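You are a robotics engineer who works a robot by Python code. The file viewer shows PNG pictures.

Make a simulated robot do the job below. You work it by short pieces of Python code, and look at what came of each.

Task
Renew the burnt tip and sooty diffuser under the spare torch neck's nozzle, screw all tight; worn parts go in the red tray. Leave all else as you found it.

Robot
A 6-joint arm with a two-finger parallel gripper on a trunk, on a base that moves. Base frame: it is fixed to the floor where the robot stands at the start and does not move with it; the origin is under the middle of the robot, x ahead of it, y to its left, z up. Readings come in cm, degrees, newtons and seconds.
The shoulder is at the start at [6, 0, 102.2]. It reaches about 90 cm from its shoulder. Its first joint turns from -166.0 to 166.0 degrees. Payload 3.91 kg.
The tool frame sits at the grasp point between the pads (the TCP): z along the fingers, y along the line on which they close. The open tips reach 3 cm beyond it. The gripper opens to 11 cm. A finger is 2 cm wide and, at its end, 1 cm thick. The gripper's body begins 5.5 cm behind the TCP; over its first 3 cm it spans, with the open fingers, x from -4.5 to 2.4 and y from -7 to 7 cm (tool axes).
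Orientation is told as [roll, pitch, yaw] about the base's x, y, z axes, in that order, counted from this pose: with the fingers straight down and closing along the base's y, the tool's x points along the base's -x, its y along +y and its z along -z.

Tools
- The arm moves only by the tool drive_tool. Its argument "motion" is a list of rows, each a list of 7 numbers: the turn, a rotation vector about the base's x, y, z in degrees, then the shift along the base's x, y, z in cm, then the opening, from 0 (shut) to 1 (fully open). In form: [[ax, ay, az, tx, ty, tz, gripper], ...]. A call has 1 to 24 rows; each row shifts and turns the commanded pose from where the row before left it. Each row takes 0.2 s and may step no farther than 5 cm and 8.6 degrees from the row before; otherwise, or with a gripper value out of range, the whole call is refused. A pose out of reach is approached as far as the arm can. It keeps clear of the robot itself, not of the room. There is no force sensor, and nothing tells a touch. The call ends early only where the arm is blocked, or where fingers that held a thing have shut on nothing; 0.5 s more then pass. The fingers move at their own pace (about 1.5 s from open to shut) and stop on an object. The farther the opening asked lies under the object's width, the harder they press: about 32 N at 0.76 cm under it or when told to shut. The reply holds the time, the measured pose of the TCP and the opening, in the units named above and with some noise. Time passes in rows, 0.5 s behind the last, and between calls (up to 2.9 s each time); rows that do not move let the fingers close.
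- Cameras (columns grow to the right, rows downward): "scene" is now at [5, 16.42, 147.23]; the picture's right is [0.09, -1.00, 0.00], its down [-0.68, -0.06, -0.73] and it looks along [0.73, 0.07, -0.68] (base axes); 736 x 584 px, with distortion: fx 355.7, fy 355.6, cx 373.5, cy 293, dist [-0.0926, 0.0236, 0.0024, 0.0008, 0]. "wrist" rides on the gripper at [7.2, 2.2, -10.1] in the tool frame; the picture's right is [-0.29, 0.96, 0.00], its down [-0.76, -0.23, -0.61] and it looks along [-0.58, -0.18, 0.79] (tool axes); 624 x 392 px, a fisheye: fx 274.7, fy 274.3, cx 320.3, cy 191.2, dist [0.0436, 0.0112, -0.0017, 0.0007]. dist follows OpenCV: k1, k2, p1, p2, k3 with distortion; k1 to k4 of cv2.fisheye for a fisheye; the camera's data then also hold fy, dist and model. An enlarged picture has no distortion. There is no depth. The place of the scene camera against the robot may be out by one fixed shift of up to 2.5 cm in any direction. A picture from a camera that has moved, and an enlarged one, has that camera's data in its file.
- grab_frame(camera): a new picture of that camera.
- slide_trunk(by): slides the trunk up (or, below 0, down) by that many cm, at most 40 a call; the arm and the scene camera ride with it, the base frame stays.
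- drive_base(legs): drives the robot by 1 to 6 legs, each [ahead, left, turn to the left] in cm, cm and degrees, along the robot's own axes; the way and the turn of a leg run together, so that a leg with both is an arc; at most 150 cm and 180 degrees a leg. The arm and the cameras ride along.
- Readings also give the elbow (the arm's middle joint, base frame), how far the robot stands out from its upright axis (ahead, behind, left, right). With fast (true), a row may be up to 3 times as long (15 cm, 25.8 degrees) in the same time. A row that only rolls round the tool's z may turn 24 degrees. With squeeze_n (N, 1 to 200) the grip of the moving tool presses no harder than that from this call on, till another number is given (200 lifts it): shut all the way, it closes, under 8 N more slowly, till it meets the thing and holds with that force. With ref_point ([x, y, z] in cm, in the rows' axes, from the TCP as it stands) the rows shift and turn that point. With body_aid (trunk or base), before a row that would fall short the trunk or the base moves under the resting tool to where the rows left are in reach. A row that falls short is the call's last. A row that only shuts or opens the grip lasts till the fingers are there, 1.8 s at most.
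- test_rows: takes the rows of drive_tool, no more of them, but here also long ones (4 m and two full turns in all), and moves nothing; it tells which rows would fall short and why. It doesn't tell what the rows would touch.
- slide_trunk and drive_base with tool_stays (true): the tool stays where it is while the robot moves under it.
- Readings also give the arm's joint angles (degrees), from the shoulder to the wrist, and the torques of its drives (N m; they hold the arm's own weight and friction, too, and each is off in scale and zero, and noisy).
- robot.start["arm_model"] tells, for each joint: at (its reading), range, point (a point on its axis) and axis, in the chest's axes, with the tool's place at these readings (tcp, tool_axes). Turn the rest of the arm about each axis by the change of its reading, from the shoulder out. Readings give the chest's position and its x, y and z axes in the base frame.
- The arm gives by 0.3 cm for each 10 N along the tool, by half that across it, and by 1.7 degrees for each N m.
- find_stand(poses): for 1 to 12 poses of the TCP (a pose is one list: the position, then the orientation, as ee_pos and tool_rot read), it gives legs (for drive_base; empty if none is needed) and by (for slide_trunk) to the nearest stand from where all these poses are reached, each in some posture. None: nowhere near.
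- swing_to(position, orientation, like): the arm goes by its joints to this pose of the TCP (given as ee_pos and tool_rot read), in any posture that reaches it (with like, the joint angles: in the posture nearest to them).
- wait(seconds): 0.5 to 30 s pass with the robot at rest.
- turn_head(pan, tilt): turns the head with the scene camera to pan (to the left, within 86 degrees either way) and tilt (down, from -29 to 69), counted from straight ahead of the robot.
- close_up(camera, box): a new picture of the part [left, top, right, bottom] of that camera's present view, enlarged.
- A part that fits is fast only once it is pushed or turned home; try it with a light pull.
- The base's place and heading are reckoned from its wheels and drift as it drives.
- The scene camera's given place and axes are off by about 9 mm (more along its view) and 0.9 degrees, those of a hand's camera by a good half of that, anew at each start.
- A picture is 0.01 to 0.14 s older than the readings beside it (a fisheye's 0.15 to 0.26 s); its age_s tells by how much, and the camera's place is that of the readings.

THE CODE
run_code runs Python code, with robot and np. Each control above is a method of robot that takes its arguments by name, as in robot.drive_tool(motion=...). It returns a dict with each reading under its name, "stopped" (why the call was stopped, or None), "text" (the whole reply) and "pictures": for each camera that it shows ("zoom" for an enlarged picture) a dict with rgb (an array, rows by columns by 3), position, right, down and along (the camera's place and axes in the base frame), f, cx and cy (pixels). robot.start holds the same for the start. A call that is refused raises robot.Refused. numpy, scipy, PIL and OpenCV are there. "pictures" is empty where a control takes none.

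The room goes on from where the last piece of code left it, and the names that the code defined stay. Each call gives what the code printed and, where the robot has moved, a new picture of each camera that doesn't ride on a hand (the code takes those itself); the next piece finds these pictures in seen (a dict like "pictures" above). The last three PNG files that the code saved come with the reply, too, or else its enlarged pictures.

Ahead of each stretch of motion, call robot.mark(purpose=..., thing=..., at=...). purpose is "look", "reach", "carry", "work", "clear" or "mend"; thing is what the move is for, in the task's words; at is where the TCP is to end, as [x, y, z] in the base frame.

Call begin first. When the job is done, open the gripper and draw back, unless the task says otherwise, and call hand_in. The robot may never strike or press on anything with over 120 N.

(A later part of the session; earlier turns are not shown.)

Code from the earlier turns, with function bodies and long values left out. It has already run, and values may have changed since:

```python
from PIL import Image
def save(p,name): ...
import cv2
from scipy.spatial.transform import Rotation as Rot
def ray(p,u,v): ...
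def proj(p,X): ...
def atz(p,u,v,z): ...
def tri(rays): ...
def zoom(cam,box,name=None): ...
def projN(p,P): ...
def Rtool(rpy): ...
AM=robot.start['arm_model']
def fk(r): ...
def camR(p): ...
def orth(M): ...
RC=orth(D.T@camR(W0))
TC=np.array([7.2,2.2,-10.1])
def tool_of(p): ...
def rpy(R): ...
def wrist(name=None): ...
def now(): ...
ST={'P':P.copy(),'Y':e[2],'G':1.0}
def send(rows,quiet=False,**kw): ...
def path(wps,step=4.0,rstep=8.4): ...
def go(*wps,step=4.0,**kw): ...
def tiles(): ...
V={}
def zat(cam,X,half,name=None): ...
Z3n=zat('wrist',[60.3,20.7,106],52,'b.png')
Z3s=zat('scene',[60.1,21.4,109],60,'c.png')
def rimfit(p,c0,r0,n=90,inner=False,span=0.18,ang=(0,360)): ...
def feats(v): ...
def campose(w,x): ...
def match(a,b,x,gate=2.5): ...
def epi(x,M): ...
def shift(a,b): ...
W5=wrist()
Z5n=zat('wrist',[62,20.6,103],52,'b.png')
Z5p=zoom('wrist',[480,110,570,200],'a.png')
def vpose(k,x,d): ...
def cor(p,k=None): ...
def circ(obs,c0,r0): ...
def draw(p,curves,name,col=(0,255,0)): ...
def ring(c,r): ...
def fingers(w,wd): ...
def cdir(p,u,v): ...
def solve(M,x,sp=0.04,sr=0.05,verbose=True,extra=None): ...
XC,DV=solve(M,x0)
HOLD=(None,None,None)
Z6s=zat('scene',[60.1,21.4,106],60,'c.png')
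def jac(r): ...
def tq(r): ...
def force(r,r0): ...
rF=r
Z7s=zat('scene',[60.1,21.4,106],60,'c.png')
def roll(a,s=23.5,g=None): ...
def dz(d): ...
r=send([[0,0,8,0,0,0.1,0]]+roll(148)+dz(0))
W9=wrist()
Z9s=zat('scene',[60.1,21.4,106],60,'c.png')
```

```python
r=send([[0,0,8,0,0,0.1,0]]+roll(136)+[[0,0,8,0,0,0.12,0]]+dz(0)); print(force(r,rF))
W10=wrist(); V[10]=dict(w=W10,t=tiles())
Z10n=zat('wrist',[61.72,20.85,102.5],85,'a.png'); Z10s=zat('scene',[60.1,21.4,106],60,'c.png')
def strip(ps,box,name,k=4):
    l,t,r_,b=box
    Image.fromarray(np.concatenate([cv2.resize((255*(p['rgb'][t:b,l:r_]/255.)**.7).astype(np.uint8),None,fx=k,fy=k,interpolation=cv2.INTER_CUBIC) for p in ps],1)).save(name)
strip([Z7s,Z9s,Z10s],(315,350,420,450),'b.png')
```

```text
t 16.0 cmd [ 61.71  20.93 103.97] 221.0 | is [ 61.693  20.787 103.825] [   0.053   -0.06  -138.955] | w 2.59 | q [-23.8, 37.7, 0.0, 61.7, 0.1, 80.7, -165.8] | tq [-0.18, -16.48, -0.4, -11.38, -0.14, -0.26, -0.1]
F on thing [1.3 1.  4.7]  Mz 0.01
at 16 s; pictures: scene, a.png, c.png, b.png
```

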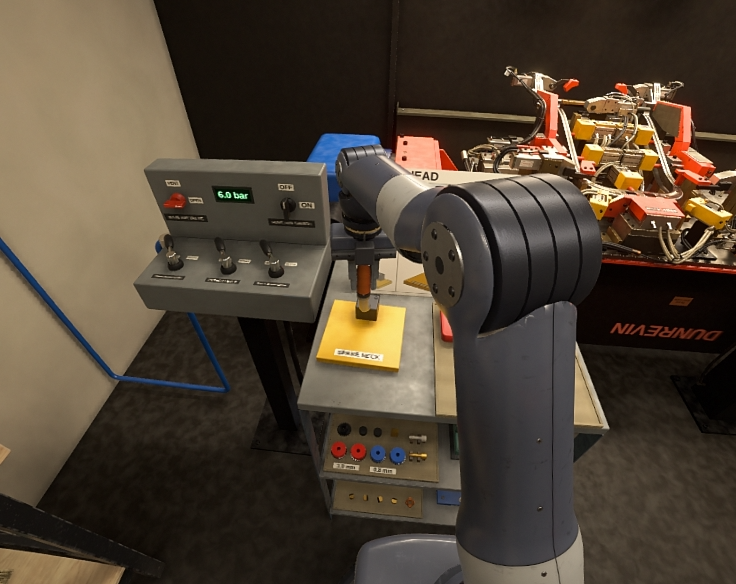

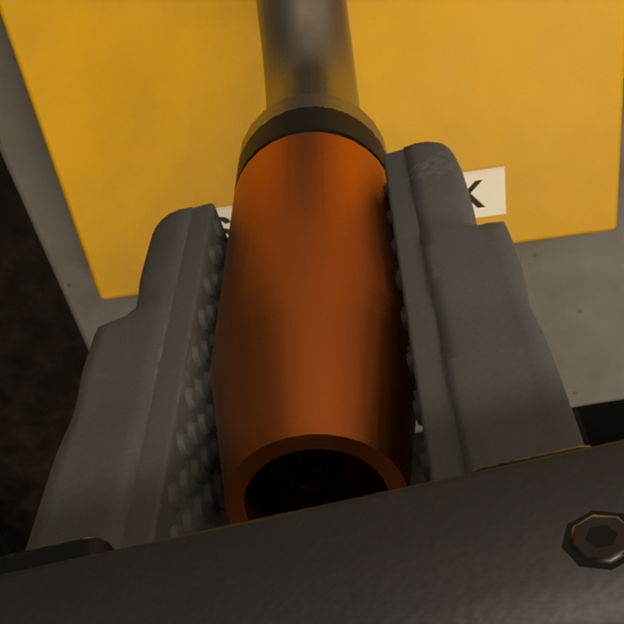

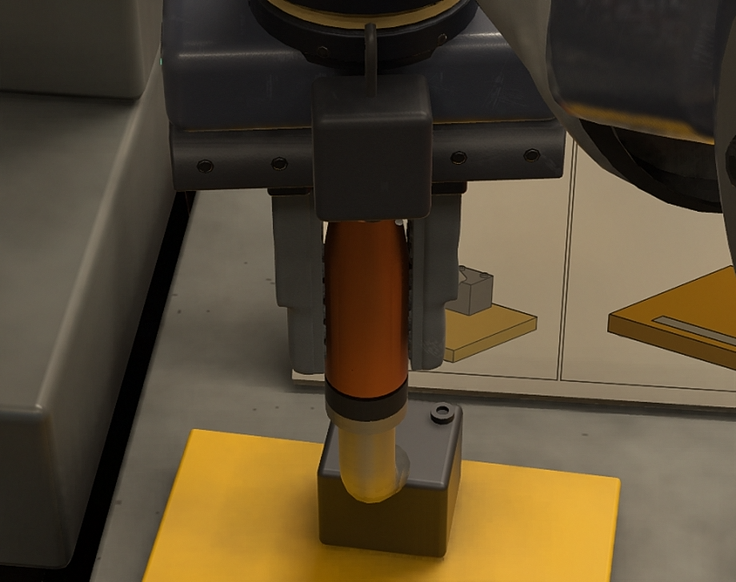

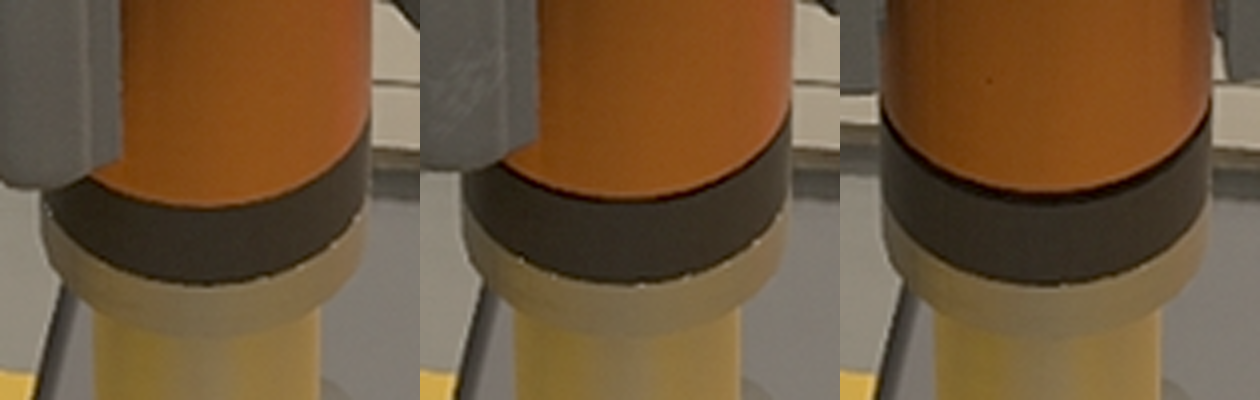

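```python
def grip(g): return [[0,0,0,0,0,0,g]]
r=send(grip(0.34)+[[0,0,-8,0,0,-0.15,0.34]]+roll(-324,g=0.34)); rF=r
r=send(grip(0)); print(force(r,rF))
r=send([[0,0,8,0,0,0.1,0]]+roll(154)+[[0,0,8,0,0,0.1,0]]+roll(154)+[[0,0,8,0,0,0.14,0]]+dz(0)); print(force(r,rF))
Z11n=zat('wrist',[61.72,20.85,102.5],85,'a.png'); Z11s=zat('scene',[60.1,21.4,106],60)
strip([Z7s,Z10s,Z11s],(315,350,420,450),'b.png')
```

```text
t 20.0 cmd [ 61.71  20.93 103.82] -111.0 | is [ 61.834  20.858 103.832] [   0.211   -0.157 -111.256] | w 3.81 | q [-23.8, 37.9, 0.0, 61.5, -0.1, 80.7, 166.4] | tq [-0.48, -14.55, -0.46, -8.94, -0.02, -0.21, -0.1]
t 21.1 cmd [ 61.71  20.93 103.82] -111.0 | is [ 61.622  20.861 103.796] [   0.07    -0.226 -111.2  ] | w 2.61 | q [-23.9, 37.9, 0.0, 61.4, -0.1, 80.9, 166.4] | tq [0.51, -14.09, -0.38, -9.4, -0.34, -0.22, -0.08]
F on thing [ 1.9 -0.4 -0. ]  Mz -0.02
t 24.9 cmd [ 61.71  20.93 104.16] 221.0 | is [ 61.752  21.007 103.977] [   0.016   -0.138 -138.901] | w 2.61 | q [-23.8, 37.7, 0.0, 61.4, 0.1, 81.0, -165.9] | tq [-0.3, -16.41, -0.54, -11.95, 0.04, -0.2, -0.11]
F on thing [1.2 1.2 5.6]  Mz 0.01
at 25 s; pictures: scene, a.png, b.png
```

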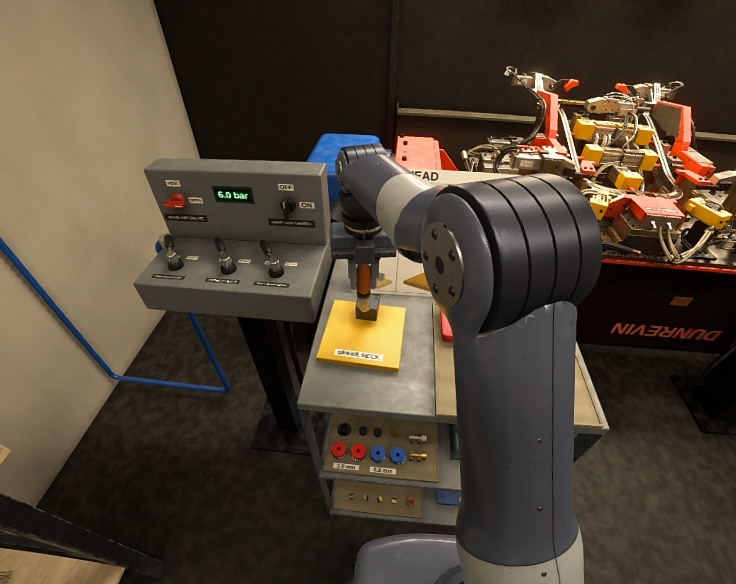

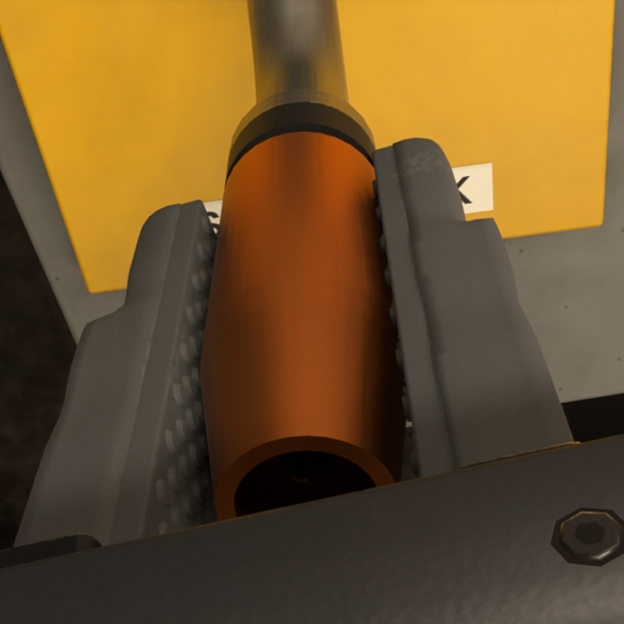

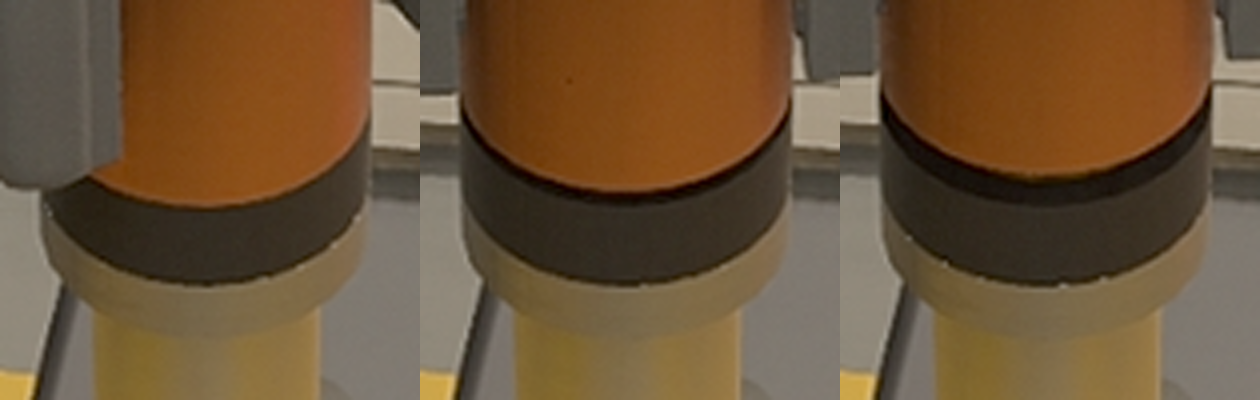

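```python
r=send(grip(0.34)+[[0,0,-8,0,0,-0.18,0.34]]+roll(-324,g=0.34)+grip(0)); print(force(r,rF))
r=send([[0,0,8,0,0,0.1,0]]+roll(154)+[[0,0,8,0,0,0.1,0]]+roll(154)+[[0,0,8,0,0,0.14,0]]+dz(0)); print(force(r,rF))
Z12n=zat('wrist',[61.72,20.85,102.5],85,'a.png'); Z12s=zat('scene',[60.1,21.4,106],60)
strip([Z7s,Z11s,Z12s],(315,350,420,450),'b.png')
```

```text
t 29.2 cmd [ 61.71  20.93 103.98] -111.0 | is [ 61.69   20.891 103.926] [   0.17     0.058 -111.07 ] | w 2.61 | q [-23.9, 37.6, 0.0, 61.6, -0.1, 80.6, 166.4] | tq [-0.66, -14.05, -0.43, -8.92, 0.08, -0.16, -0.14]
F on thing [-0.2  0.2 -0.5]  Mz 0.04
t 33.0 cmd [ 61.71  20.93 104.32] 221.0 | is [ 61.665  20.956 104.228] [  -0.001    0.018 -138.81 ] | w 2.65 | q [-23.8, 37.6, 0.0, 61.1, 0.0, 81.3, -166.0] | tq [-0.6, -15.01, -0.49, -9.42, -0.08, -0.2, -0.08]
F on thing [-0.1  0.2  1.1]  Mz -0.02
at 33 s; pictures: scene, a.png, b.png
```

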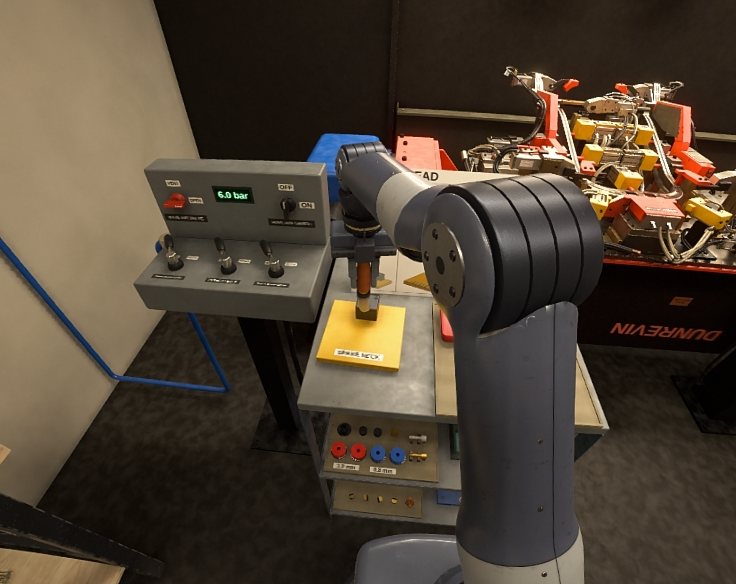

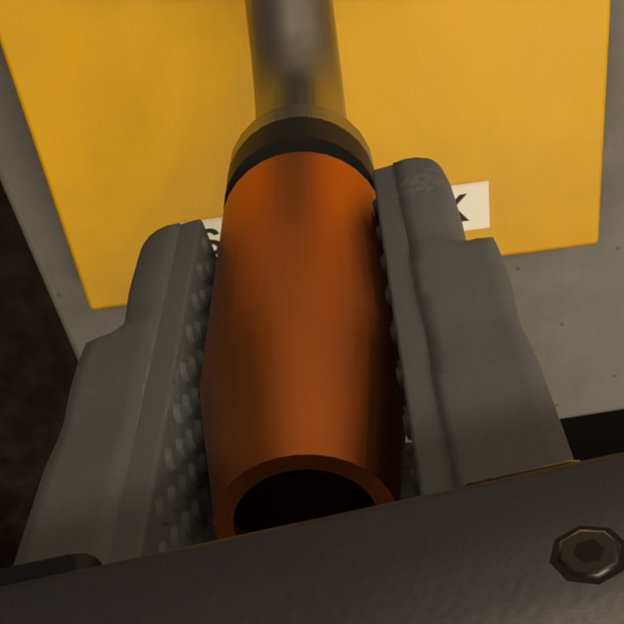

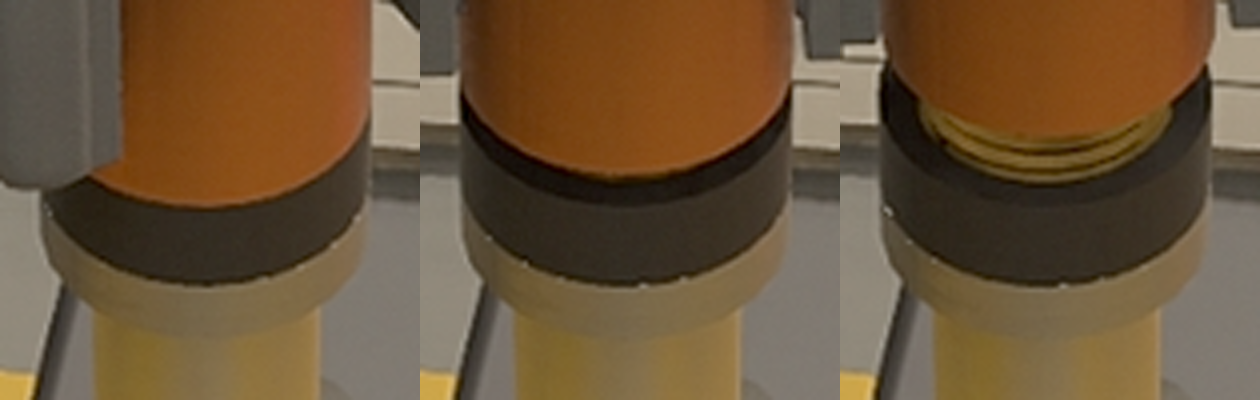

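```python
robot.mark(purpose='carry',thing='nozzle',at=[66,-3,90.5])
r=go(([61.71,20.93,105.8],None,None,0.75),([61.71,20.93,113.2],None,None,2.0),HOLD); print(force(r,rF))
W13=wrist(); V[13]=dict(w=W13,t=tiles())
Z13n=zat('wrist',[61.70,20.86,104],52,'a.png'); Z13s=zat('scene',[60.1,21.4,106],60,'c.png')
```

```text
t 34.6 cmd [ 61.71  20.93 113.2 ] 221.0 | is [ 61.558  20.994 113.048] [   0.038    0.087 -139.021] | w 2.65 | q [-24.0, 35.6, 0.0, 49.1, 0.0, 95.2, -165.7] | tq [-0.25, -14.01, -0.33, -9.74, 0.05, -0.17, -0.12]
F on thing [0.8 0.5 0.5]  Mz 0.02
at 35 s; pictures: scene, a.png, c.png
```

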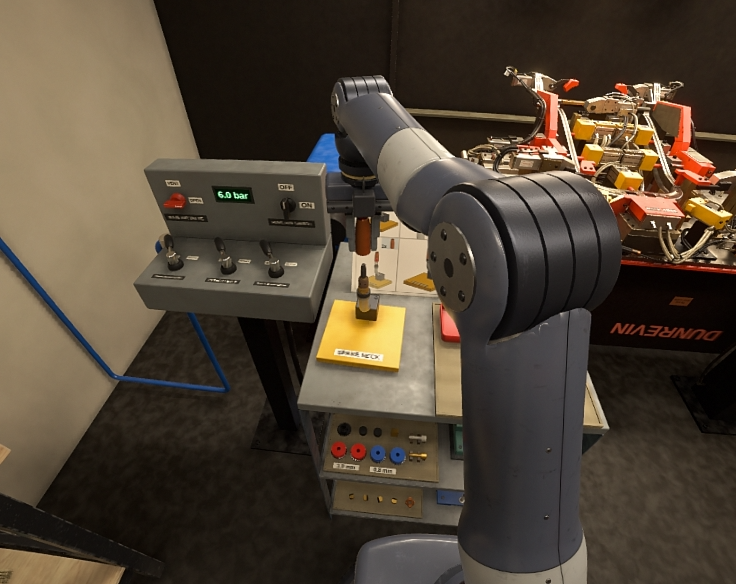

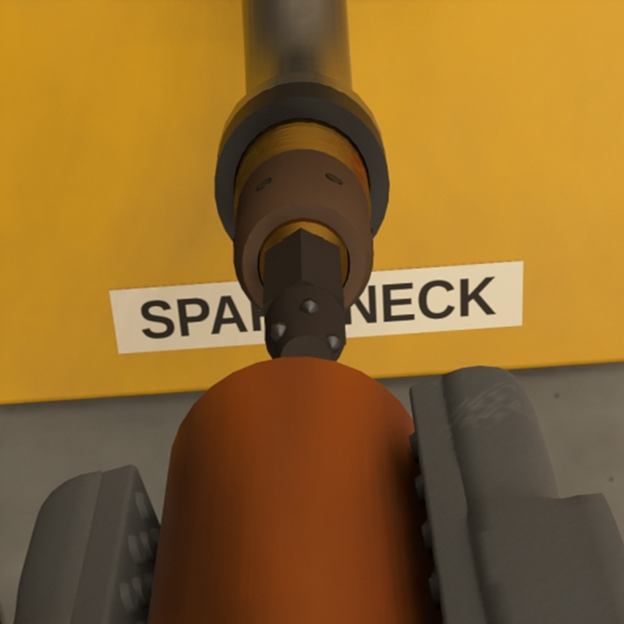

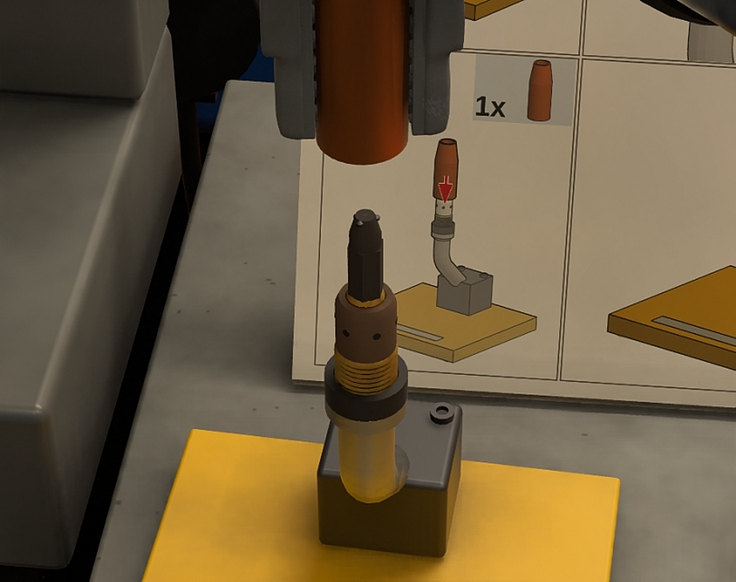

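```python
import itertools
ks=[2,3,5,6,9,10,13]
M={k:match(*k,XC,1.2) for k in itertools.combinations(ks,2)}
M={k:m for k,m in M.items() if len(m)>15}; print({k:len(m) for k,m in M.items()})
XC,DV=solve(M,XC,sp=0.08,sr=0.1)
def cloud(M,minang=8):
    P=[]
    for (a,b),m in M.items():
        (oa,Ra),(ob,Rb)=vpose(a,XC,DV),vpose(b,XC,DV)
        for ca,cb in m:
            A=Ra@ca;B=Rb@cb
            if A@B>np.cos(np.radians(minang)): continue
            X,e=tri([(oa,A),(ob,B)])
            if e[0]<0.015 and (X-oa)@A>3: P.append(X)
    return np.array(P)
PC=cloud(M); q=PC[(PC[:,2]>83)&(PC[:,2]<90)]
h,b=np.histogram(q[:,2],np.arange(83,90,.1)); print([(round(x,1),n) for x,n in zip(b,h) if n>3])
def topview(p,z,xr,yr,k=10):
    xs=np.arange(xr[1],xr[0],-1/k); ys=np.arange(yr[1],yr[0],-1/k); X,Y=np.meshgrid(xs,ys,indexing='ij')
    uv=projN(p,np.stack([X,Y,z+0*X],-1)).astype(np.float32); m=cv2.remap(p['rgb'],uv[...,0],uv[...,1],cv2.INTER_LINEAR)
    return m
m=topview(cor(W5,5),86,(35,110),(-35,45))
for X in q:
    cv2.putText(m,'.',(int((45-X[1])*10),int((110-X[0])*10)),0,.5,(0,255,0) if X[2]<86.3 else (0,0,255))
for g in range(40,110,10): cv2.line(m,(0,(110-g)*10),(800,(110-g)*10),(255,255,255),1); cv2.putText(m,str(g),(0,(110-g)*10),0,.5,(255,255,255))
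for g in range(-30,45,10): cv2.line(m,((45-g)*10,0),((45-g)*10,750),(255,255,255),1); cv2.putText(m,str(g),((45-g)*10,15),0,.5,(255,255,255))
Image.fromarray(m).save('a.png'); save(W13,'b.png')
```

```text
{(2, 3): 260, (2, 5): 96, (2, 6): 77, (2, 9): 101, (2, 10): 39, (2, 13): 121, (3, 5): 199, (3, 6): 153, (3, 9): 93, (3, 10): 36, (3, 13): 139, (5, 6): 375, (5, 9): 110, (5, 10): 82, (5, 13): 282, (6, 9): 167, (6, 10): 81, (6, 13): 256, (9, 10): 59, (9, 13): 129, (10, 13): 85}
x [-0.675  0.35   0.106 -0.168 -0.117 -0.306] [-0.005  0.015  0.007] med 0.05178472528064608 1668 2940 sd [0.047 0.135 0.167 0.05  0.035 0.105] fing 0.04288381526728594
2 [ 0.04  -0.035 -0.009  0.037  0.078  0.449 -0.009]
3 [0.05  0.072 0.081 0.206 0.186 0.426 0.132]
5 [ 0.059 -0.042  0.003 -0.127 -0.009  0.339 -0.   ]
6 [ 0.014 -0.047 -0.111 -0.13  -0.308  0.394  0.   ]
9 [-0.149  0.045  0.123  0.055 -0.194 -1.255  0.   ]
10 [-0.057  0.035  0.005  0.191  0.31   0.071  0.   ]
13 [ 0.043 -0.028 -0.093 -0.231 -0.122  0.407  0.   ]
[(np.float64(85.7), np.int64(12)), (np.float64(85.8), np.int64(38)), (np.float64(85.9), np.int64(6)), (np.float64(86.9), np.int64(7)), (np.float64(87.0), np.int64(7)), (np.float64(87.1), np.int64(15)), (np.float64(87.2), np.int64(6)), (np.float64(87.3), np.int64(15)), (np.float64(87.4), np.int64(60)), (np.float64(87.5), np.int64(139)), (np.float64(87.6), np.int64(246)), (np.float64(87.7), np.int64(11)), (np.float64(88.0), np.int64(4))]
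at 35 s; pictures: a.png, b.png
```

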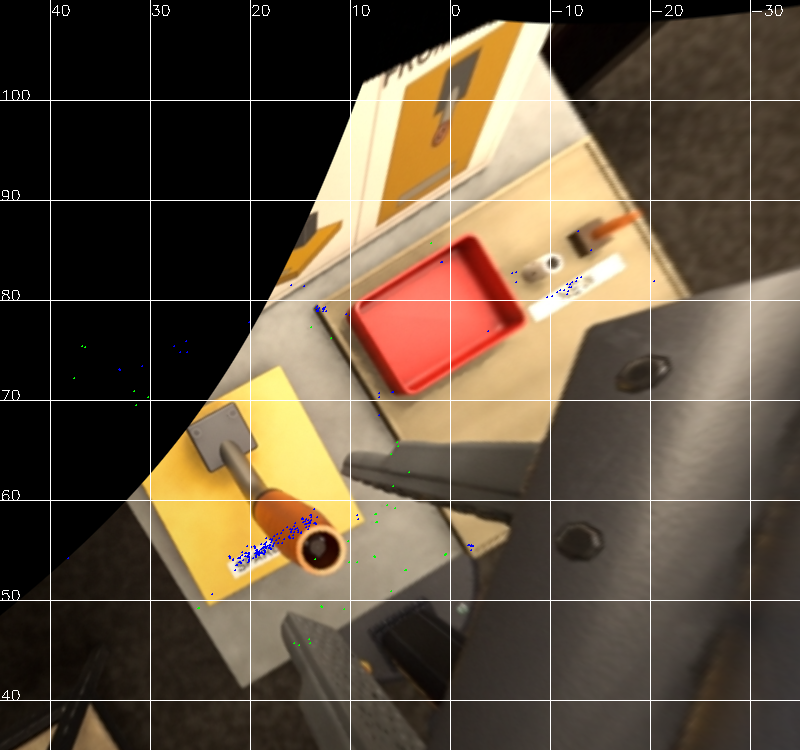

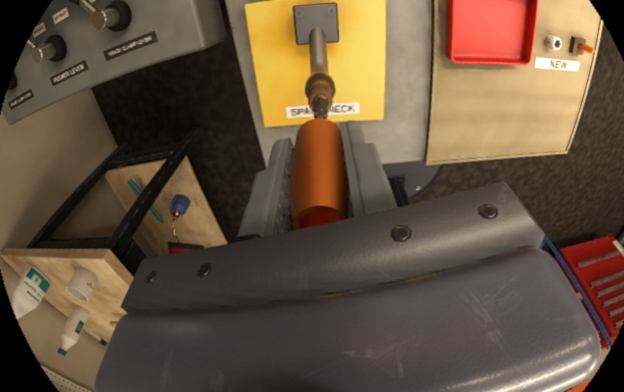

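```python
V[9]['vel']=np.array([0,0,0,8.]);V[10]['vel']=np.array([0,0,0,2.])
def clean(m): return m[(m[:,0]*m[:,1]).sum(1)<np.cos(np.radians(1.0))]
M={k:clean(match(*k,XC,1.5)) for k in itertools.combinations(ks,2)}
M={k:m for k,m in M.items() if len(m)>15}; print({k:len(m) for k,m in M.items()})
XC,DV=solve(M,XC,sp=0.08,sr=0.1)
PC=cloud(M); q=PC[(PC[:,2]>83)&(PC[:,2]<90)]
h,b=np.histogram(q[:,2],np.arange(83,90,.1)); print([(round(float(x),1),int(n)) for x,n in zip(b,h) if n>3])
print(q[(q[:,1]<-7)&(q[:,0]>76)])
Z13p=zoom('wrist',[515,5,605,95],'a.png'); Z13z=zoom('wrist',[285,62,355,132],'b.png')
```

```text
{(2, 3): 252, (2, 5): 92, (2, 6): 76, (2, 9): 103, (2, 10): 47, (2, 13): 121, (3, 5): 189, (3, 6): 154, (3, 9): 96, (3, 10): 38, (3, 13): 133, (5, 6): 372, (5, 9): 128, (5, 10): 86, (5, 13): 271, (6, 9): 168, (6, 10): 69, (6, 13): 234, (9, 10): 56, (9, 13): 122, (10, 13): 92}
x [-0.396  0.343  0.073 -0.287 -0.155 -0.234] [-0.014 -0.006  0.006] med 0.03561521586256384 1748 2899 sd [0.049 0.135 0.167 0.05  0.034 0.106] fing 0.024068361532139454
2 [ 0.031 -0.019 -0.031  0.131 -0.008  0.166 -0.03 ]
3 [0.001 0.05  0.075 0.167 0.057 0.129 0.117]
5 [ 0.012 -0.034  0.036 -0.174 -0.031 -0.042 -0.   ]
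6 [ 0.031 -0.023 -0.068 -0.164 -0.169  0.02   0.   ]
9 [-0.045  0.01  -0.003 -0.122 -0.099 -0.325  0.416]
10 [-0.016  0.068  0.043  0.316  0.331 -0.137  0.044]
13 [-0.015 -0.052 -0.053 -0.157 -0.096  0.025  0.   ]
[(85.6, 4), (85.7, 19), (85.8, 33), (85.9, 9), (86.7, 9), (86.8, 13), (86.9, 15), (87.1, 4), (87.4, 7), (87.5, 49), (87.6, 459), (87.7, 70), (87.8, 7)]
[[ 79.328 -10.495  86.881]
 [ 79.74  -11.489  86.913]
 [ 80.065  -9.699  86.768]
 [ 80.157 -10.163  86.846]
 [ 80.322 -11.637  86.954]
 [ 80.589 -10.666  86.88 ]
 [ 80.684 -11.761  86.918]
 [ 80.739 -11.381  86.947]
 [ 80.806 -11.02   86.949]
 [ 81.049 -12.056  86.703]
 [ 81.106 -11.928  86.838]
 [ 81.417 -11.72   86.77 ]
 [ 81.375 -11.981  86.875]
 [ 81.619 -12.147  86.851]
 [ 81.975 -12.716  86.85 ]
 [ 82.053 -13.069  86.902]
 [ 81.665 -20.482  86.839]
 [ 84.823 -14.205  87.765]
 [ 86.757 -12.88   87.749]]
at 35 s; pictures: a.png, b.png
```

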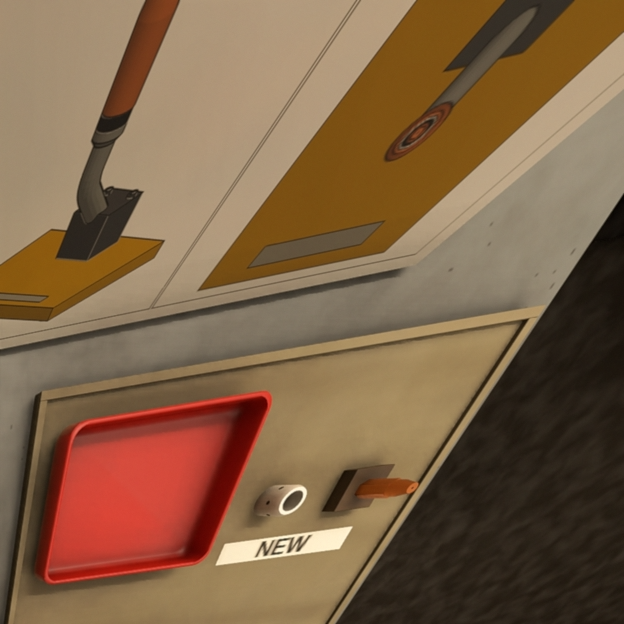

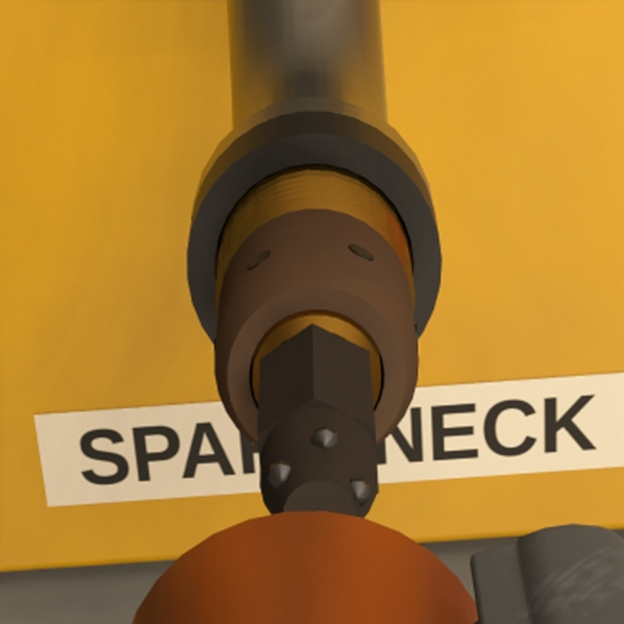

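```python
AX=np.array([61.70,20.88])
def zh(p,u,v,r,ax=None):
    ax=AX if ax is None else ax
    o,d=ray(p,u,v); h=np.linalg.norm(d[:2]); e=d[:2]/h; s=(ax-o[:2])@e
    lat=e[0]*(ax-o[:2])[1]-e[1]*(ax-o[:2])[0]
    return round(o[2]+(s-r)/h*d[2],2),round(lat,2)
P13,_=tool_of(W13)
print('nozzle bottom below TCP',P13[2]-zh(cor(Z13n),300,357,1.325,P13[:2])[0])
p=cor(Z13z,13)
print('ring top inner',zh(p,318,163,1.0),'ring top outer',zh(p,318,134,1.325),'diff bottom',zh(p,316,209,1.0),'diff top inner',zh(p,316,311,.6),'hex bottom',zh(p,313,324,.577))
# scene camera: shift it so that it agrees with the wrist model
print('scene',[ (n,zh(Z13s,u,v,rr,np.array([60.135,21.444]))) for n,u,v,rr in [('tip top',366,215,0),('diff top',366,297,0),('diff bottom',366,362,1.0),('ring top',366,401.5,1.325),('ring bot',366,421,1.325),('hex top',366,252,.5),('noz bot',362,164,1.325)]], zh(Z3s,371,288,0,np.array([60.135,21.444])))
print('diffuser',tri([ray(cor(Z5p,5),294,311),ray(cor(Z13p,13),292,499)]),'tip',tri([ray(cor(Z5p,5),467,397),ray(cor(Z13p,13),412,487)]))
```

```text
nozzle bottom below TCP 3.7276014445455417
ring top inner (np.float64(99.77), np.float64(-0.1)) ring top outer (np.float64(99.95), np.float64(-0.12)) diff bottom (np.float64(101.4), np.float64(-0.06)) diff top inner (np.float64(103.19), np.float64(-0.03)) hex bottom (np.float64(103.48), np.float64(0.01))
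scene [('tip top', (np.float64(108.87), np.float64(0.05))), ('diff top', (np.float64(105.77), np.float64(-0.0))), ('diff bottom', (np.float64(104.08), np.float64(-0.05))), ('ring top', (np.float64(102.76), np.float64(-0.08))), ('ring bot', (np.float64(101.94), np.float64(-0.1))), ('hex top', (np.float64(107.91), np.float64(0.03))), ('noz bot', (np.float64(111.7), np.float64(-0.02)))] (np.float64(109.21), np.float64(0.03))
diffuser (array([82.057, -7.141, 88.989]), [0.029, 0.029]) tip (array([ 85.236, -12.504,  90.818]), [0.015, 0.015])
at 35 s; pictures: none, as the robot has not moved
```

```python
robot.mark(purpose='carry',thing='nozzle',at=[66,-4,90.6])
r=go(([62.6,15.5,112.5],190,None),([65.4,-1,100],95,None),([66,-4,95],62,None),([66,-4,91.4],45,None,1.3),HOLD); rA=r
W14=wrist(); V[14]=dict(w=W14,t=tiles())
Z14n=zat('wrist',[66,-4,88],70,'a.png'); save(W14,'b.png')
```

```text
t 39.6 cmd [66.  -4.  91.4] 45.0 | is [65.939 -4.042 91.456] [-0.166  0.166 45.12 ] | w 2.65 | q [3.2, 28.5, 0.0, 101.0, -0.4, 50.5, -16.6] | tq [-0.56, -11.2, -0.43, -6.67, 0.0, -0.16, -0.14]
at 40 s; pictures: scene, a.png, b.png
```

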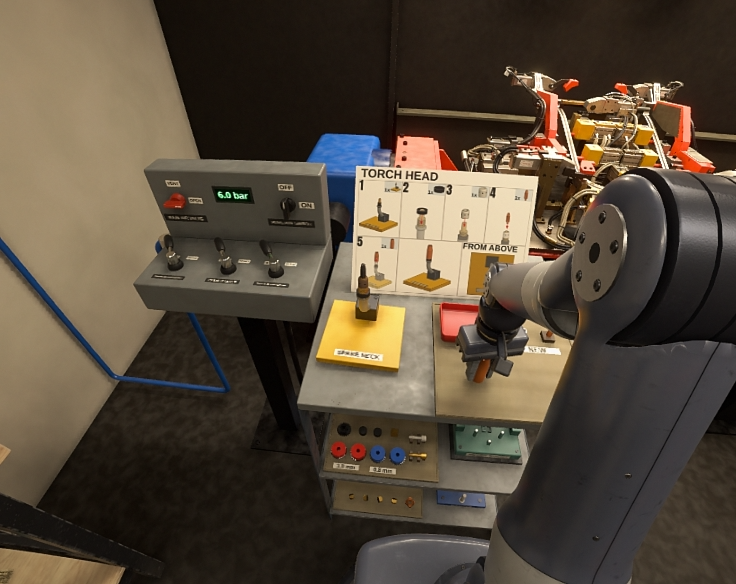

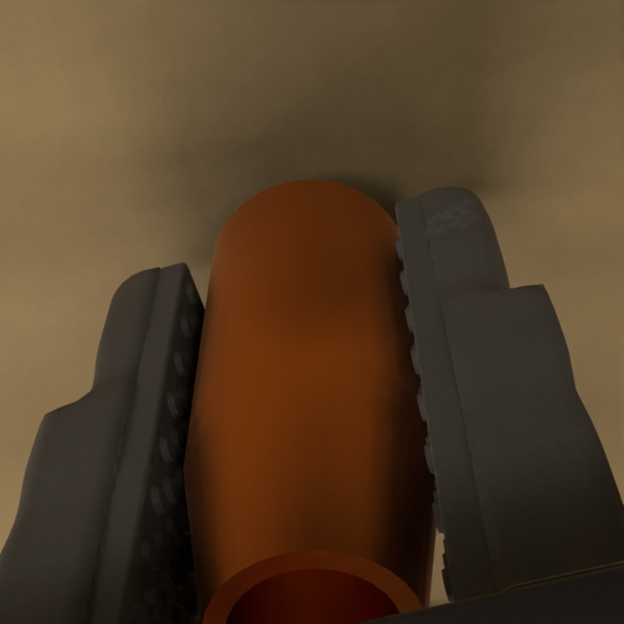

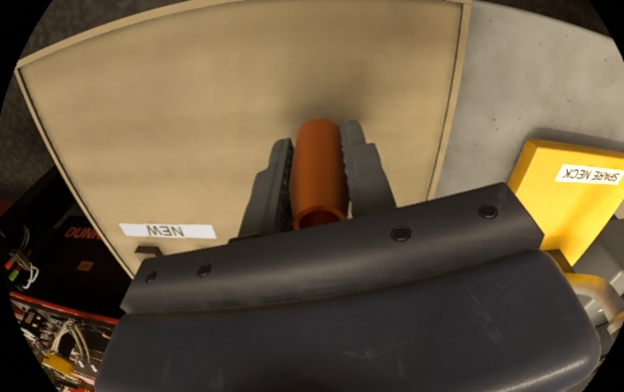

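```python
Z14p=zoom('scene',[505,305,585,369],'b.png')
for z in (90.75,90.55,90.4,90.25,90.1):
    r=go(([66,-4,z],None,None,0.35)); print(force(r,rA))
    d=tq(r)-tq(rA)
    if d[1]+d[2]>1.8: break
Z15n=zat('wrist',[66,-4,88],70,'a.png')
```

```text
t 40.3 cmd [66.   -4.   90.75] 45.0 | is [66.011 -4.354 90.849] [-0.275  0.173 45.136] | w 2.65 | q [3.3, 29.3, 0.0, 101.2, -0.4, 49.5, -16.8] | tq [-0.73, -11.0, -0.42, -6.88, 0.0, -0.17, -0.07]
F on thing [ 0.1  0.6 -0.2]  Mz -0.07
t 40.8 cmd [66.   -4.   90.55] 45.0 | is [66.032 -4.046 90.612] [-0.227  0.133 45.112] | w 2.65 | q [3.2, 29.6, 0.0, 101.2, -0.4, 49.2, -16.7] | tq [-0.7, -10.58, -0.25, -6.4, 0.05, -0.18, -0.08]
F on thing [-0.1  0.5 -1.6]  Mz -0.06
t 41.2 cmd [66.  -4.  90.4] 45.0 | is [66.062 -4.209 90.625] [-0.155  0.085 45.221] | w 2.65 | q [3.3, 29.6, 0.0, 101.3, -0.2, 49.1, -17.0] | tq [0.3, -9.06, -0.48, -5.12, -0.06, -0.2, -0.13]
F on thing [ 0.8 -1.8 -5.9]  Mz -0.01
at 41 s; pictures: scene, b.png, a.png
```

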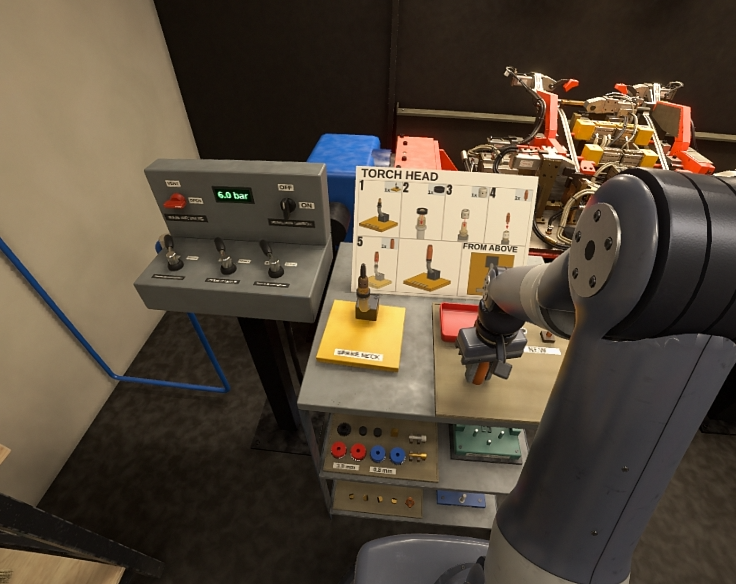

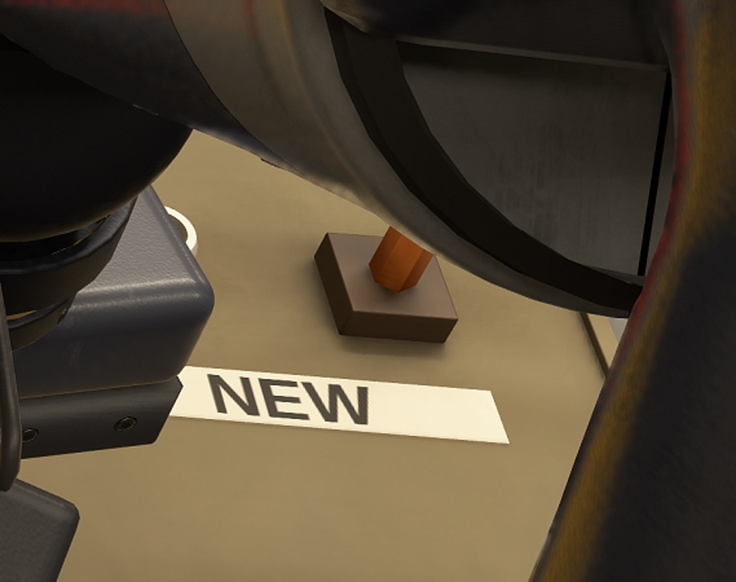

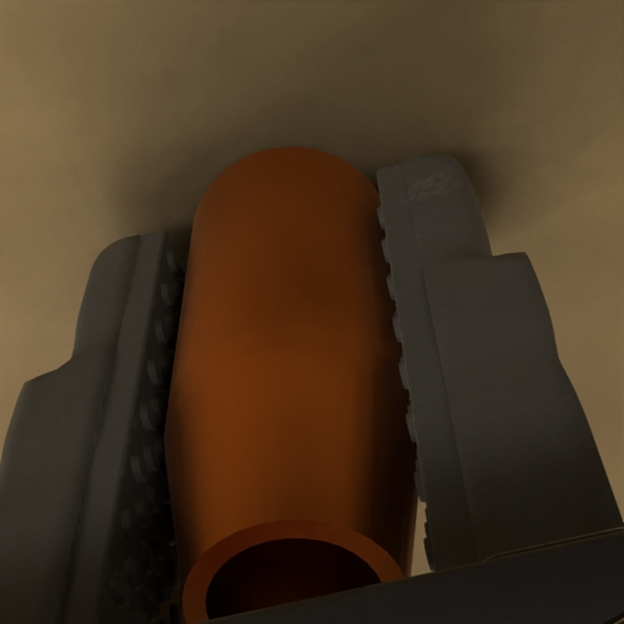

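```python
robot.mark(purpose='clear',thing='nozzle',at=[66,-4,99])
r=send([[0,0,0,0,0,0.12,0]]+grip(0.37),quiet=True)
Z16n=zat('wrist',[66,-4,89],80)
r=go(([66,-4,99],25,None,3),quiet=True)
Z17n=zat('wrist',[66,-4,92],52,'b.png')
robot.mark(purpose='reach',thing='burnt tip',at=[61.7,20.9,106.6])
r=go(([64.5,5,109],-30,0.22),([62.3,16.5,112],-78,0.22),([61.71,20.93,111],-95,0.22),HOLD,HOLD)
W18=wrist(); V[18]=dict(w=W18,t=tiles())
Z18n=zat('wrist',[61.70,20.86,104],45,'a.png'); Z18s=zat('scene',[60.1,21.4,106],60,'c.png')
```

```text
t 47.9 cmd [ 61.71  20.93 111.  ] -95.0 | is [ 61.599  20.881 111.171] [ -0.009  -0.244 -94.889] | w 2.42 | q [-23.9, 36.0, 0.0, 51.9, -0.1, 92.3, 150.2] | tq [-0.24, -14.05, -0.47, -9.73, 0.06, -0.1, -0.14]
at 48 s; pictures: scene, b.png, a.png, c.png
```

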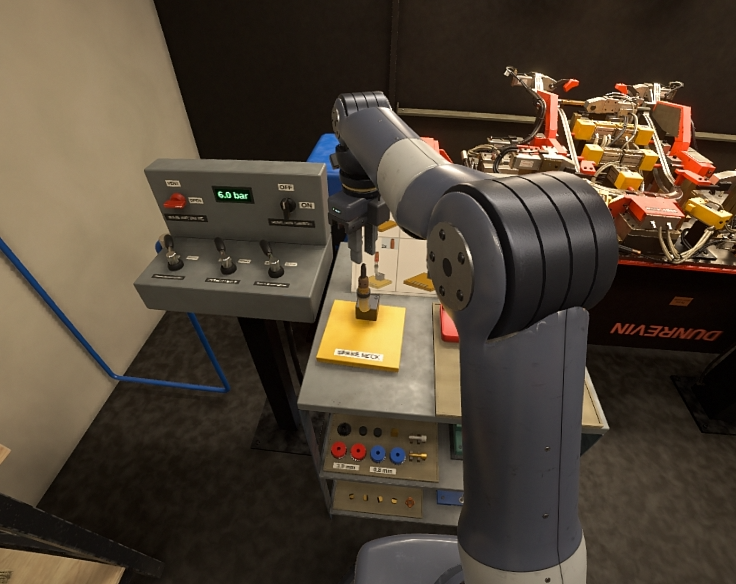

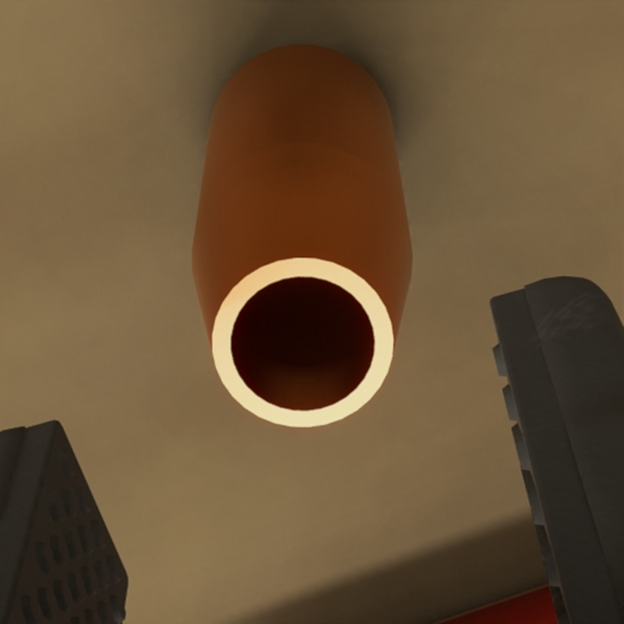

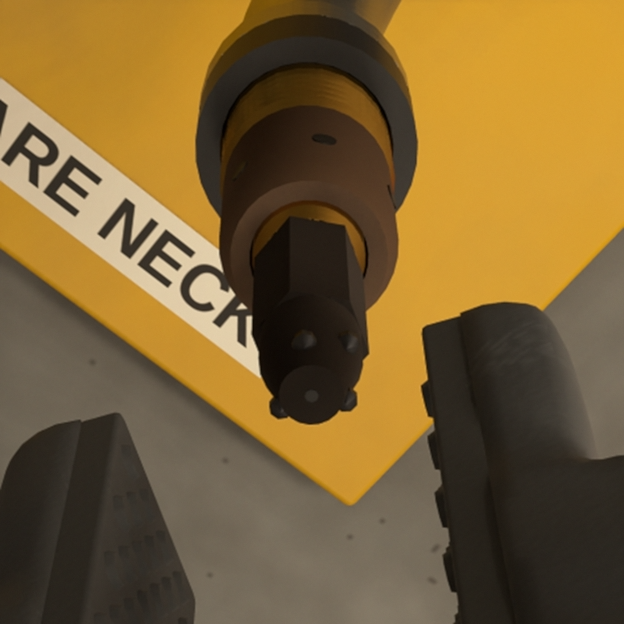

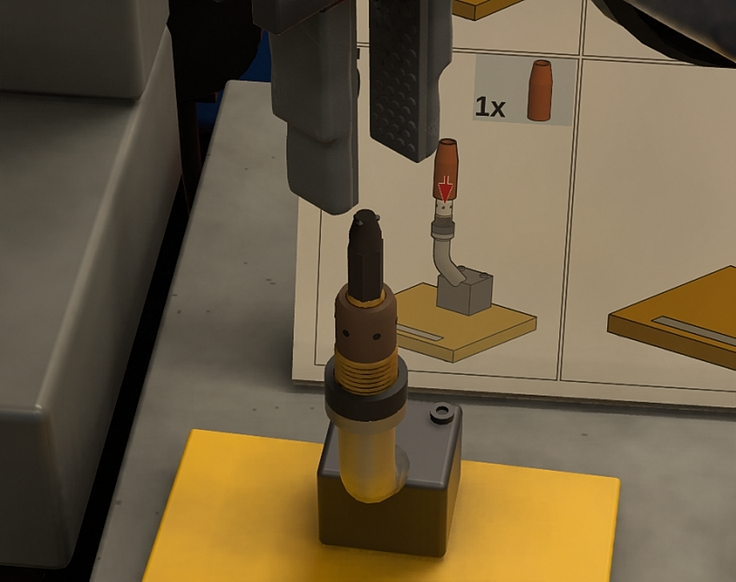

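```python
p=cor(Z18n)
a,b=atz(p,290,217,103.3),atz(p,344,225,103.3); print(a,b,np.degrees(np.arctan2(*(b-a)[[1,0]])),np.linalg.norm(b-a))
p13=cor(Z13z,13)
for u1,u2 in [((265,358),(313,324)),((313,324),(362,351))]:
    a,b=atz(p13,*u1,103.3),atz(p13,*u2,103.3); print(np.degrees(np.arctan2(*(b-a)[[1,0]])),np.linalg.norm(b-a))
def toolray(p,u,v):
    R=RC@Rot.from_rotvec(np.radians(XC[:3])).as_matrix(); return TC+XC[3:6],R@cdir(p,u,v)
def toolpic(p):
    q=dict(p); R=RC@Rot.from_rotvec(np.radians(XC[:3])).as_matrix(); q['position']=TC+XC[3:6]; q['right'],q['down'],q['along']=R.T; return q
O=np.zeros(2)
t=toolpic(Z18n)
print('tip top',zh(t,311,396,0,O),'hex bottom',zh(t,310,220,.48,O),'ring top outer',zh(t,308,34,1.325,O),'diff bottom',zh(t,309,105,.95,O))
print(tri([ray(cor(Z18n),311,396),ray(cor(Z5n,5),262,407),ray(cor(Z3n,3),420,310)]))
Z18z=zoom('wrist',[285,75,355,145]); Image.fromarray((255*(Z18z['rgb']/255.)**.55).astype(np.uint8)).save('a.png')
```

```text
[ 61.635  21.23  103.3  ] [ 62.131  20.94  103.3  ] -30.294382181056445 0.5743618914740317
-30.705804298956565 0.5397735219233976
-94.41754311269385 0.5141813639249615
tip top (np.float64(4.43), np.float64(0.09)) hex bottom (np.float64(7.49), np.float64(0.11)) ring top outer (np.float64(11.08), np.float64(0.13)) diff bottom (np.float64(9.7), np.float64(0.13))
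(array([ 61.724,  20.91 , 106.712]), [0.092, 0.1, 0.008])
at 48 s; pictures: a.png
```

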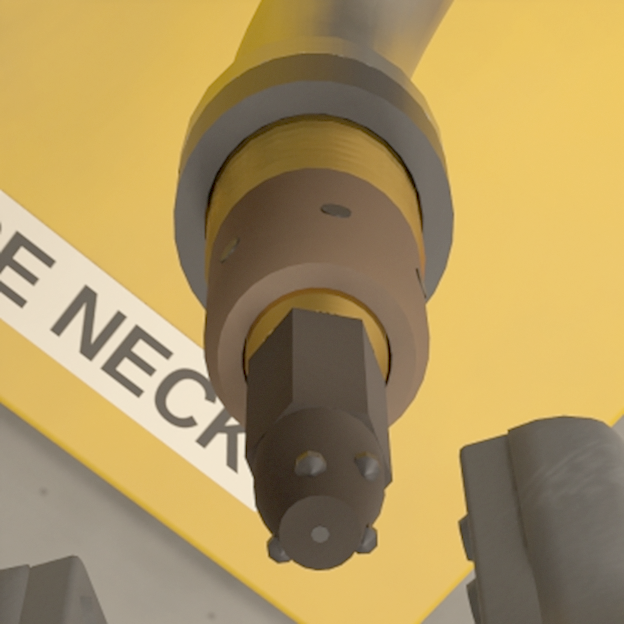

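```python
r=go(([61.76,20.92,106.85],-90.5,0.2,1.5),HOLD); rF=r
def wz(name=None,box=(275,105,365,195),gam=.6):
    p=zoom('wrist',box)
    if name: Image.fromarray((255*(p['rgb']/255.)**gam).astype(np.uint8)).save(name)
    return p
def sz(name=None):
    p=zoom('scene',[304,228,424,323])
    if name: Image.fromarray(cv2.resize((255*(p['rgb'][110:440,230:500]/255.)**.7).astype(np.uint8),None,fx=2.5,fy=2.5,interpolation=cv2.INTER_CUBIC)).save(name)
    return p
def axisdraw(p,name,rings=(),wd=None,gam=.6):
    t=toolpic(p); t['rgb']=(255*(p['rgb']/255.)**gam).astype(np.uint8)
    draw(t,[[(0,0,-2),(0,0,14)]]+[ring((0,0,z),rr) for z,rr in rings],name)
Z19=wz(); axisdraw(Z19,'a.png',[(0.3,.28),(3.4,.6),(6.95,1.325)]); S19=sz('b.png')
```

```text
t 49.0 cmd [ 61.76  20.92 106.85] -90.5 | is [ 61.732  20.689 107.011] [ -0.112  -0.052 -90.465] | w 2.11 | q [-23.7, 36.7, 0.0, 57.9, 0.1, 85.5, 145.6] | tq [-0.8, -13.8, -0.49, -9.71, 0.11, -0.1, -0.11]
at 49 s; pictures: scene, a.png, b.png
```

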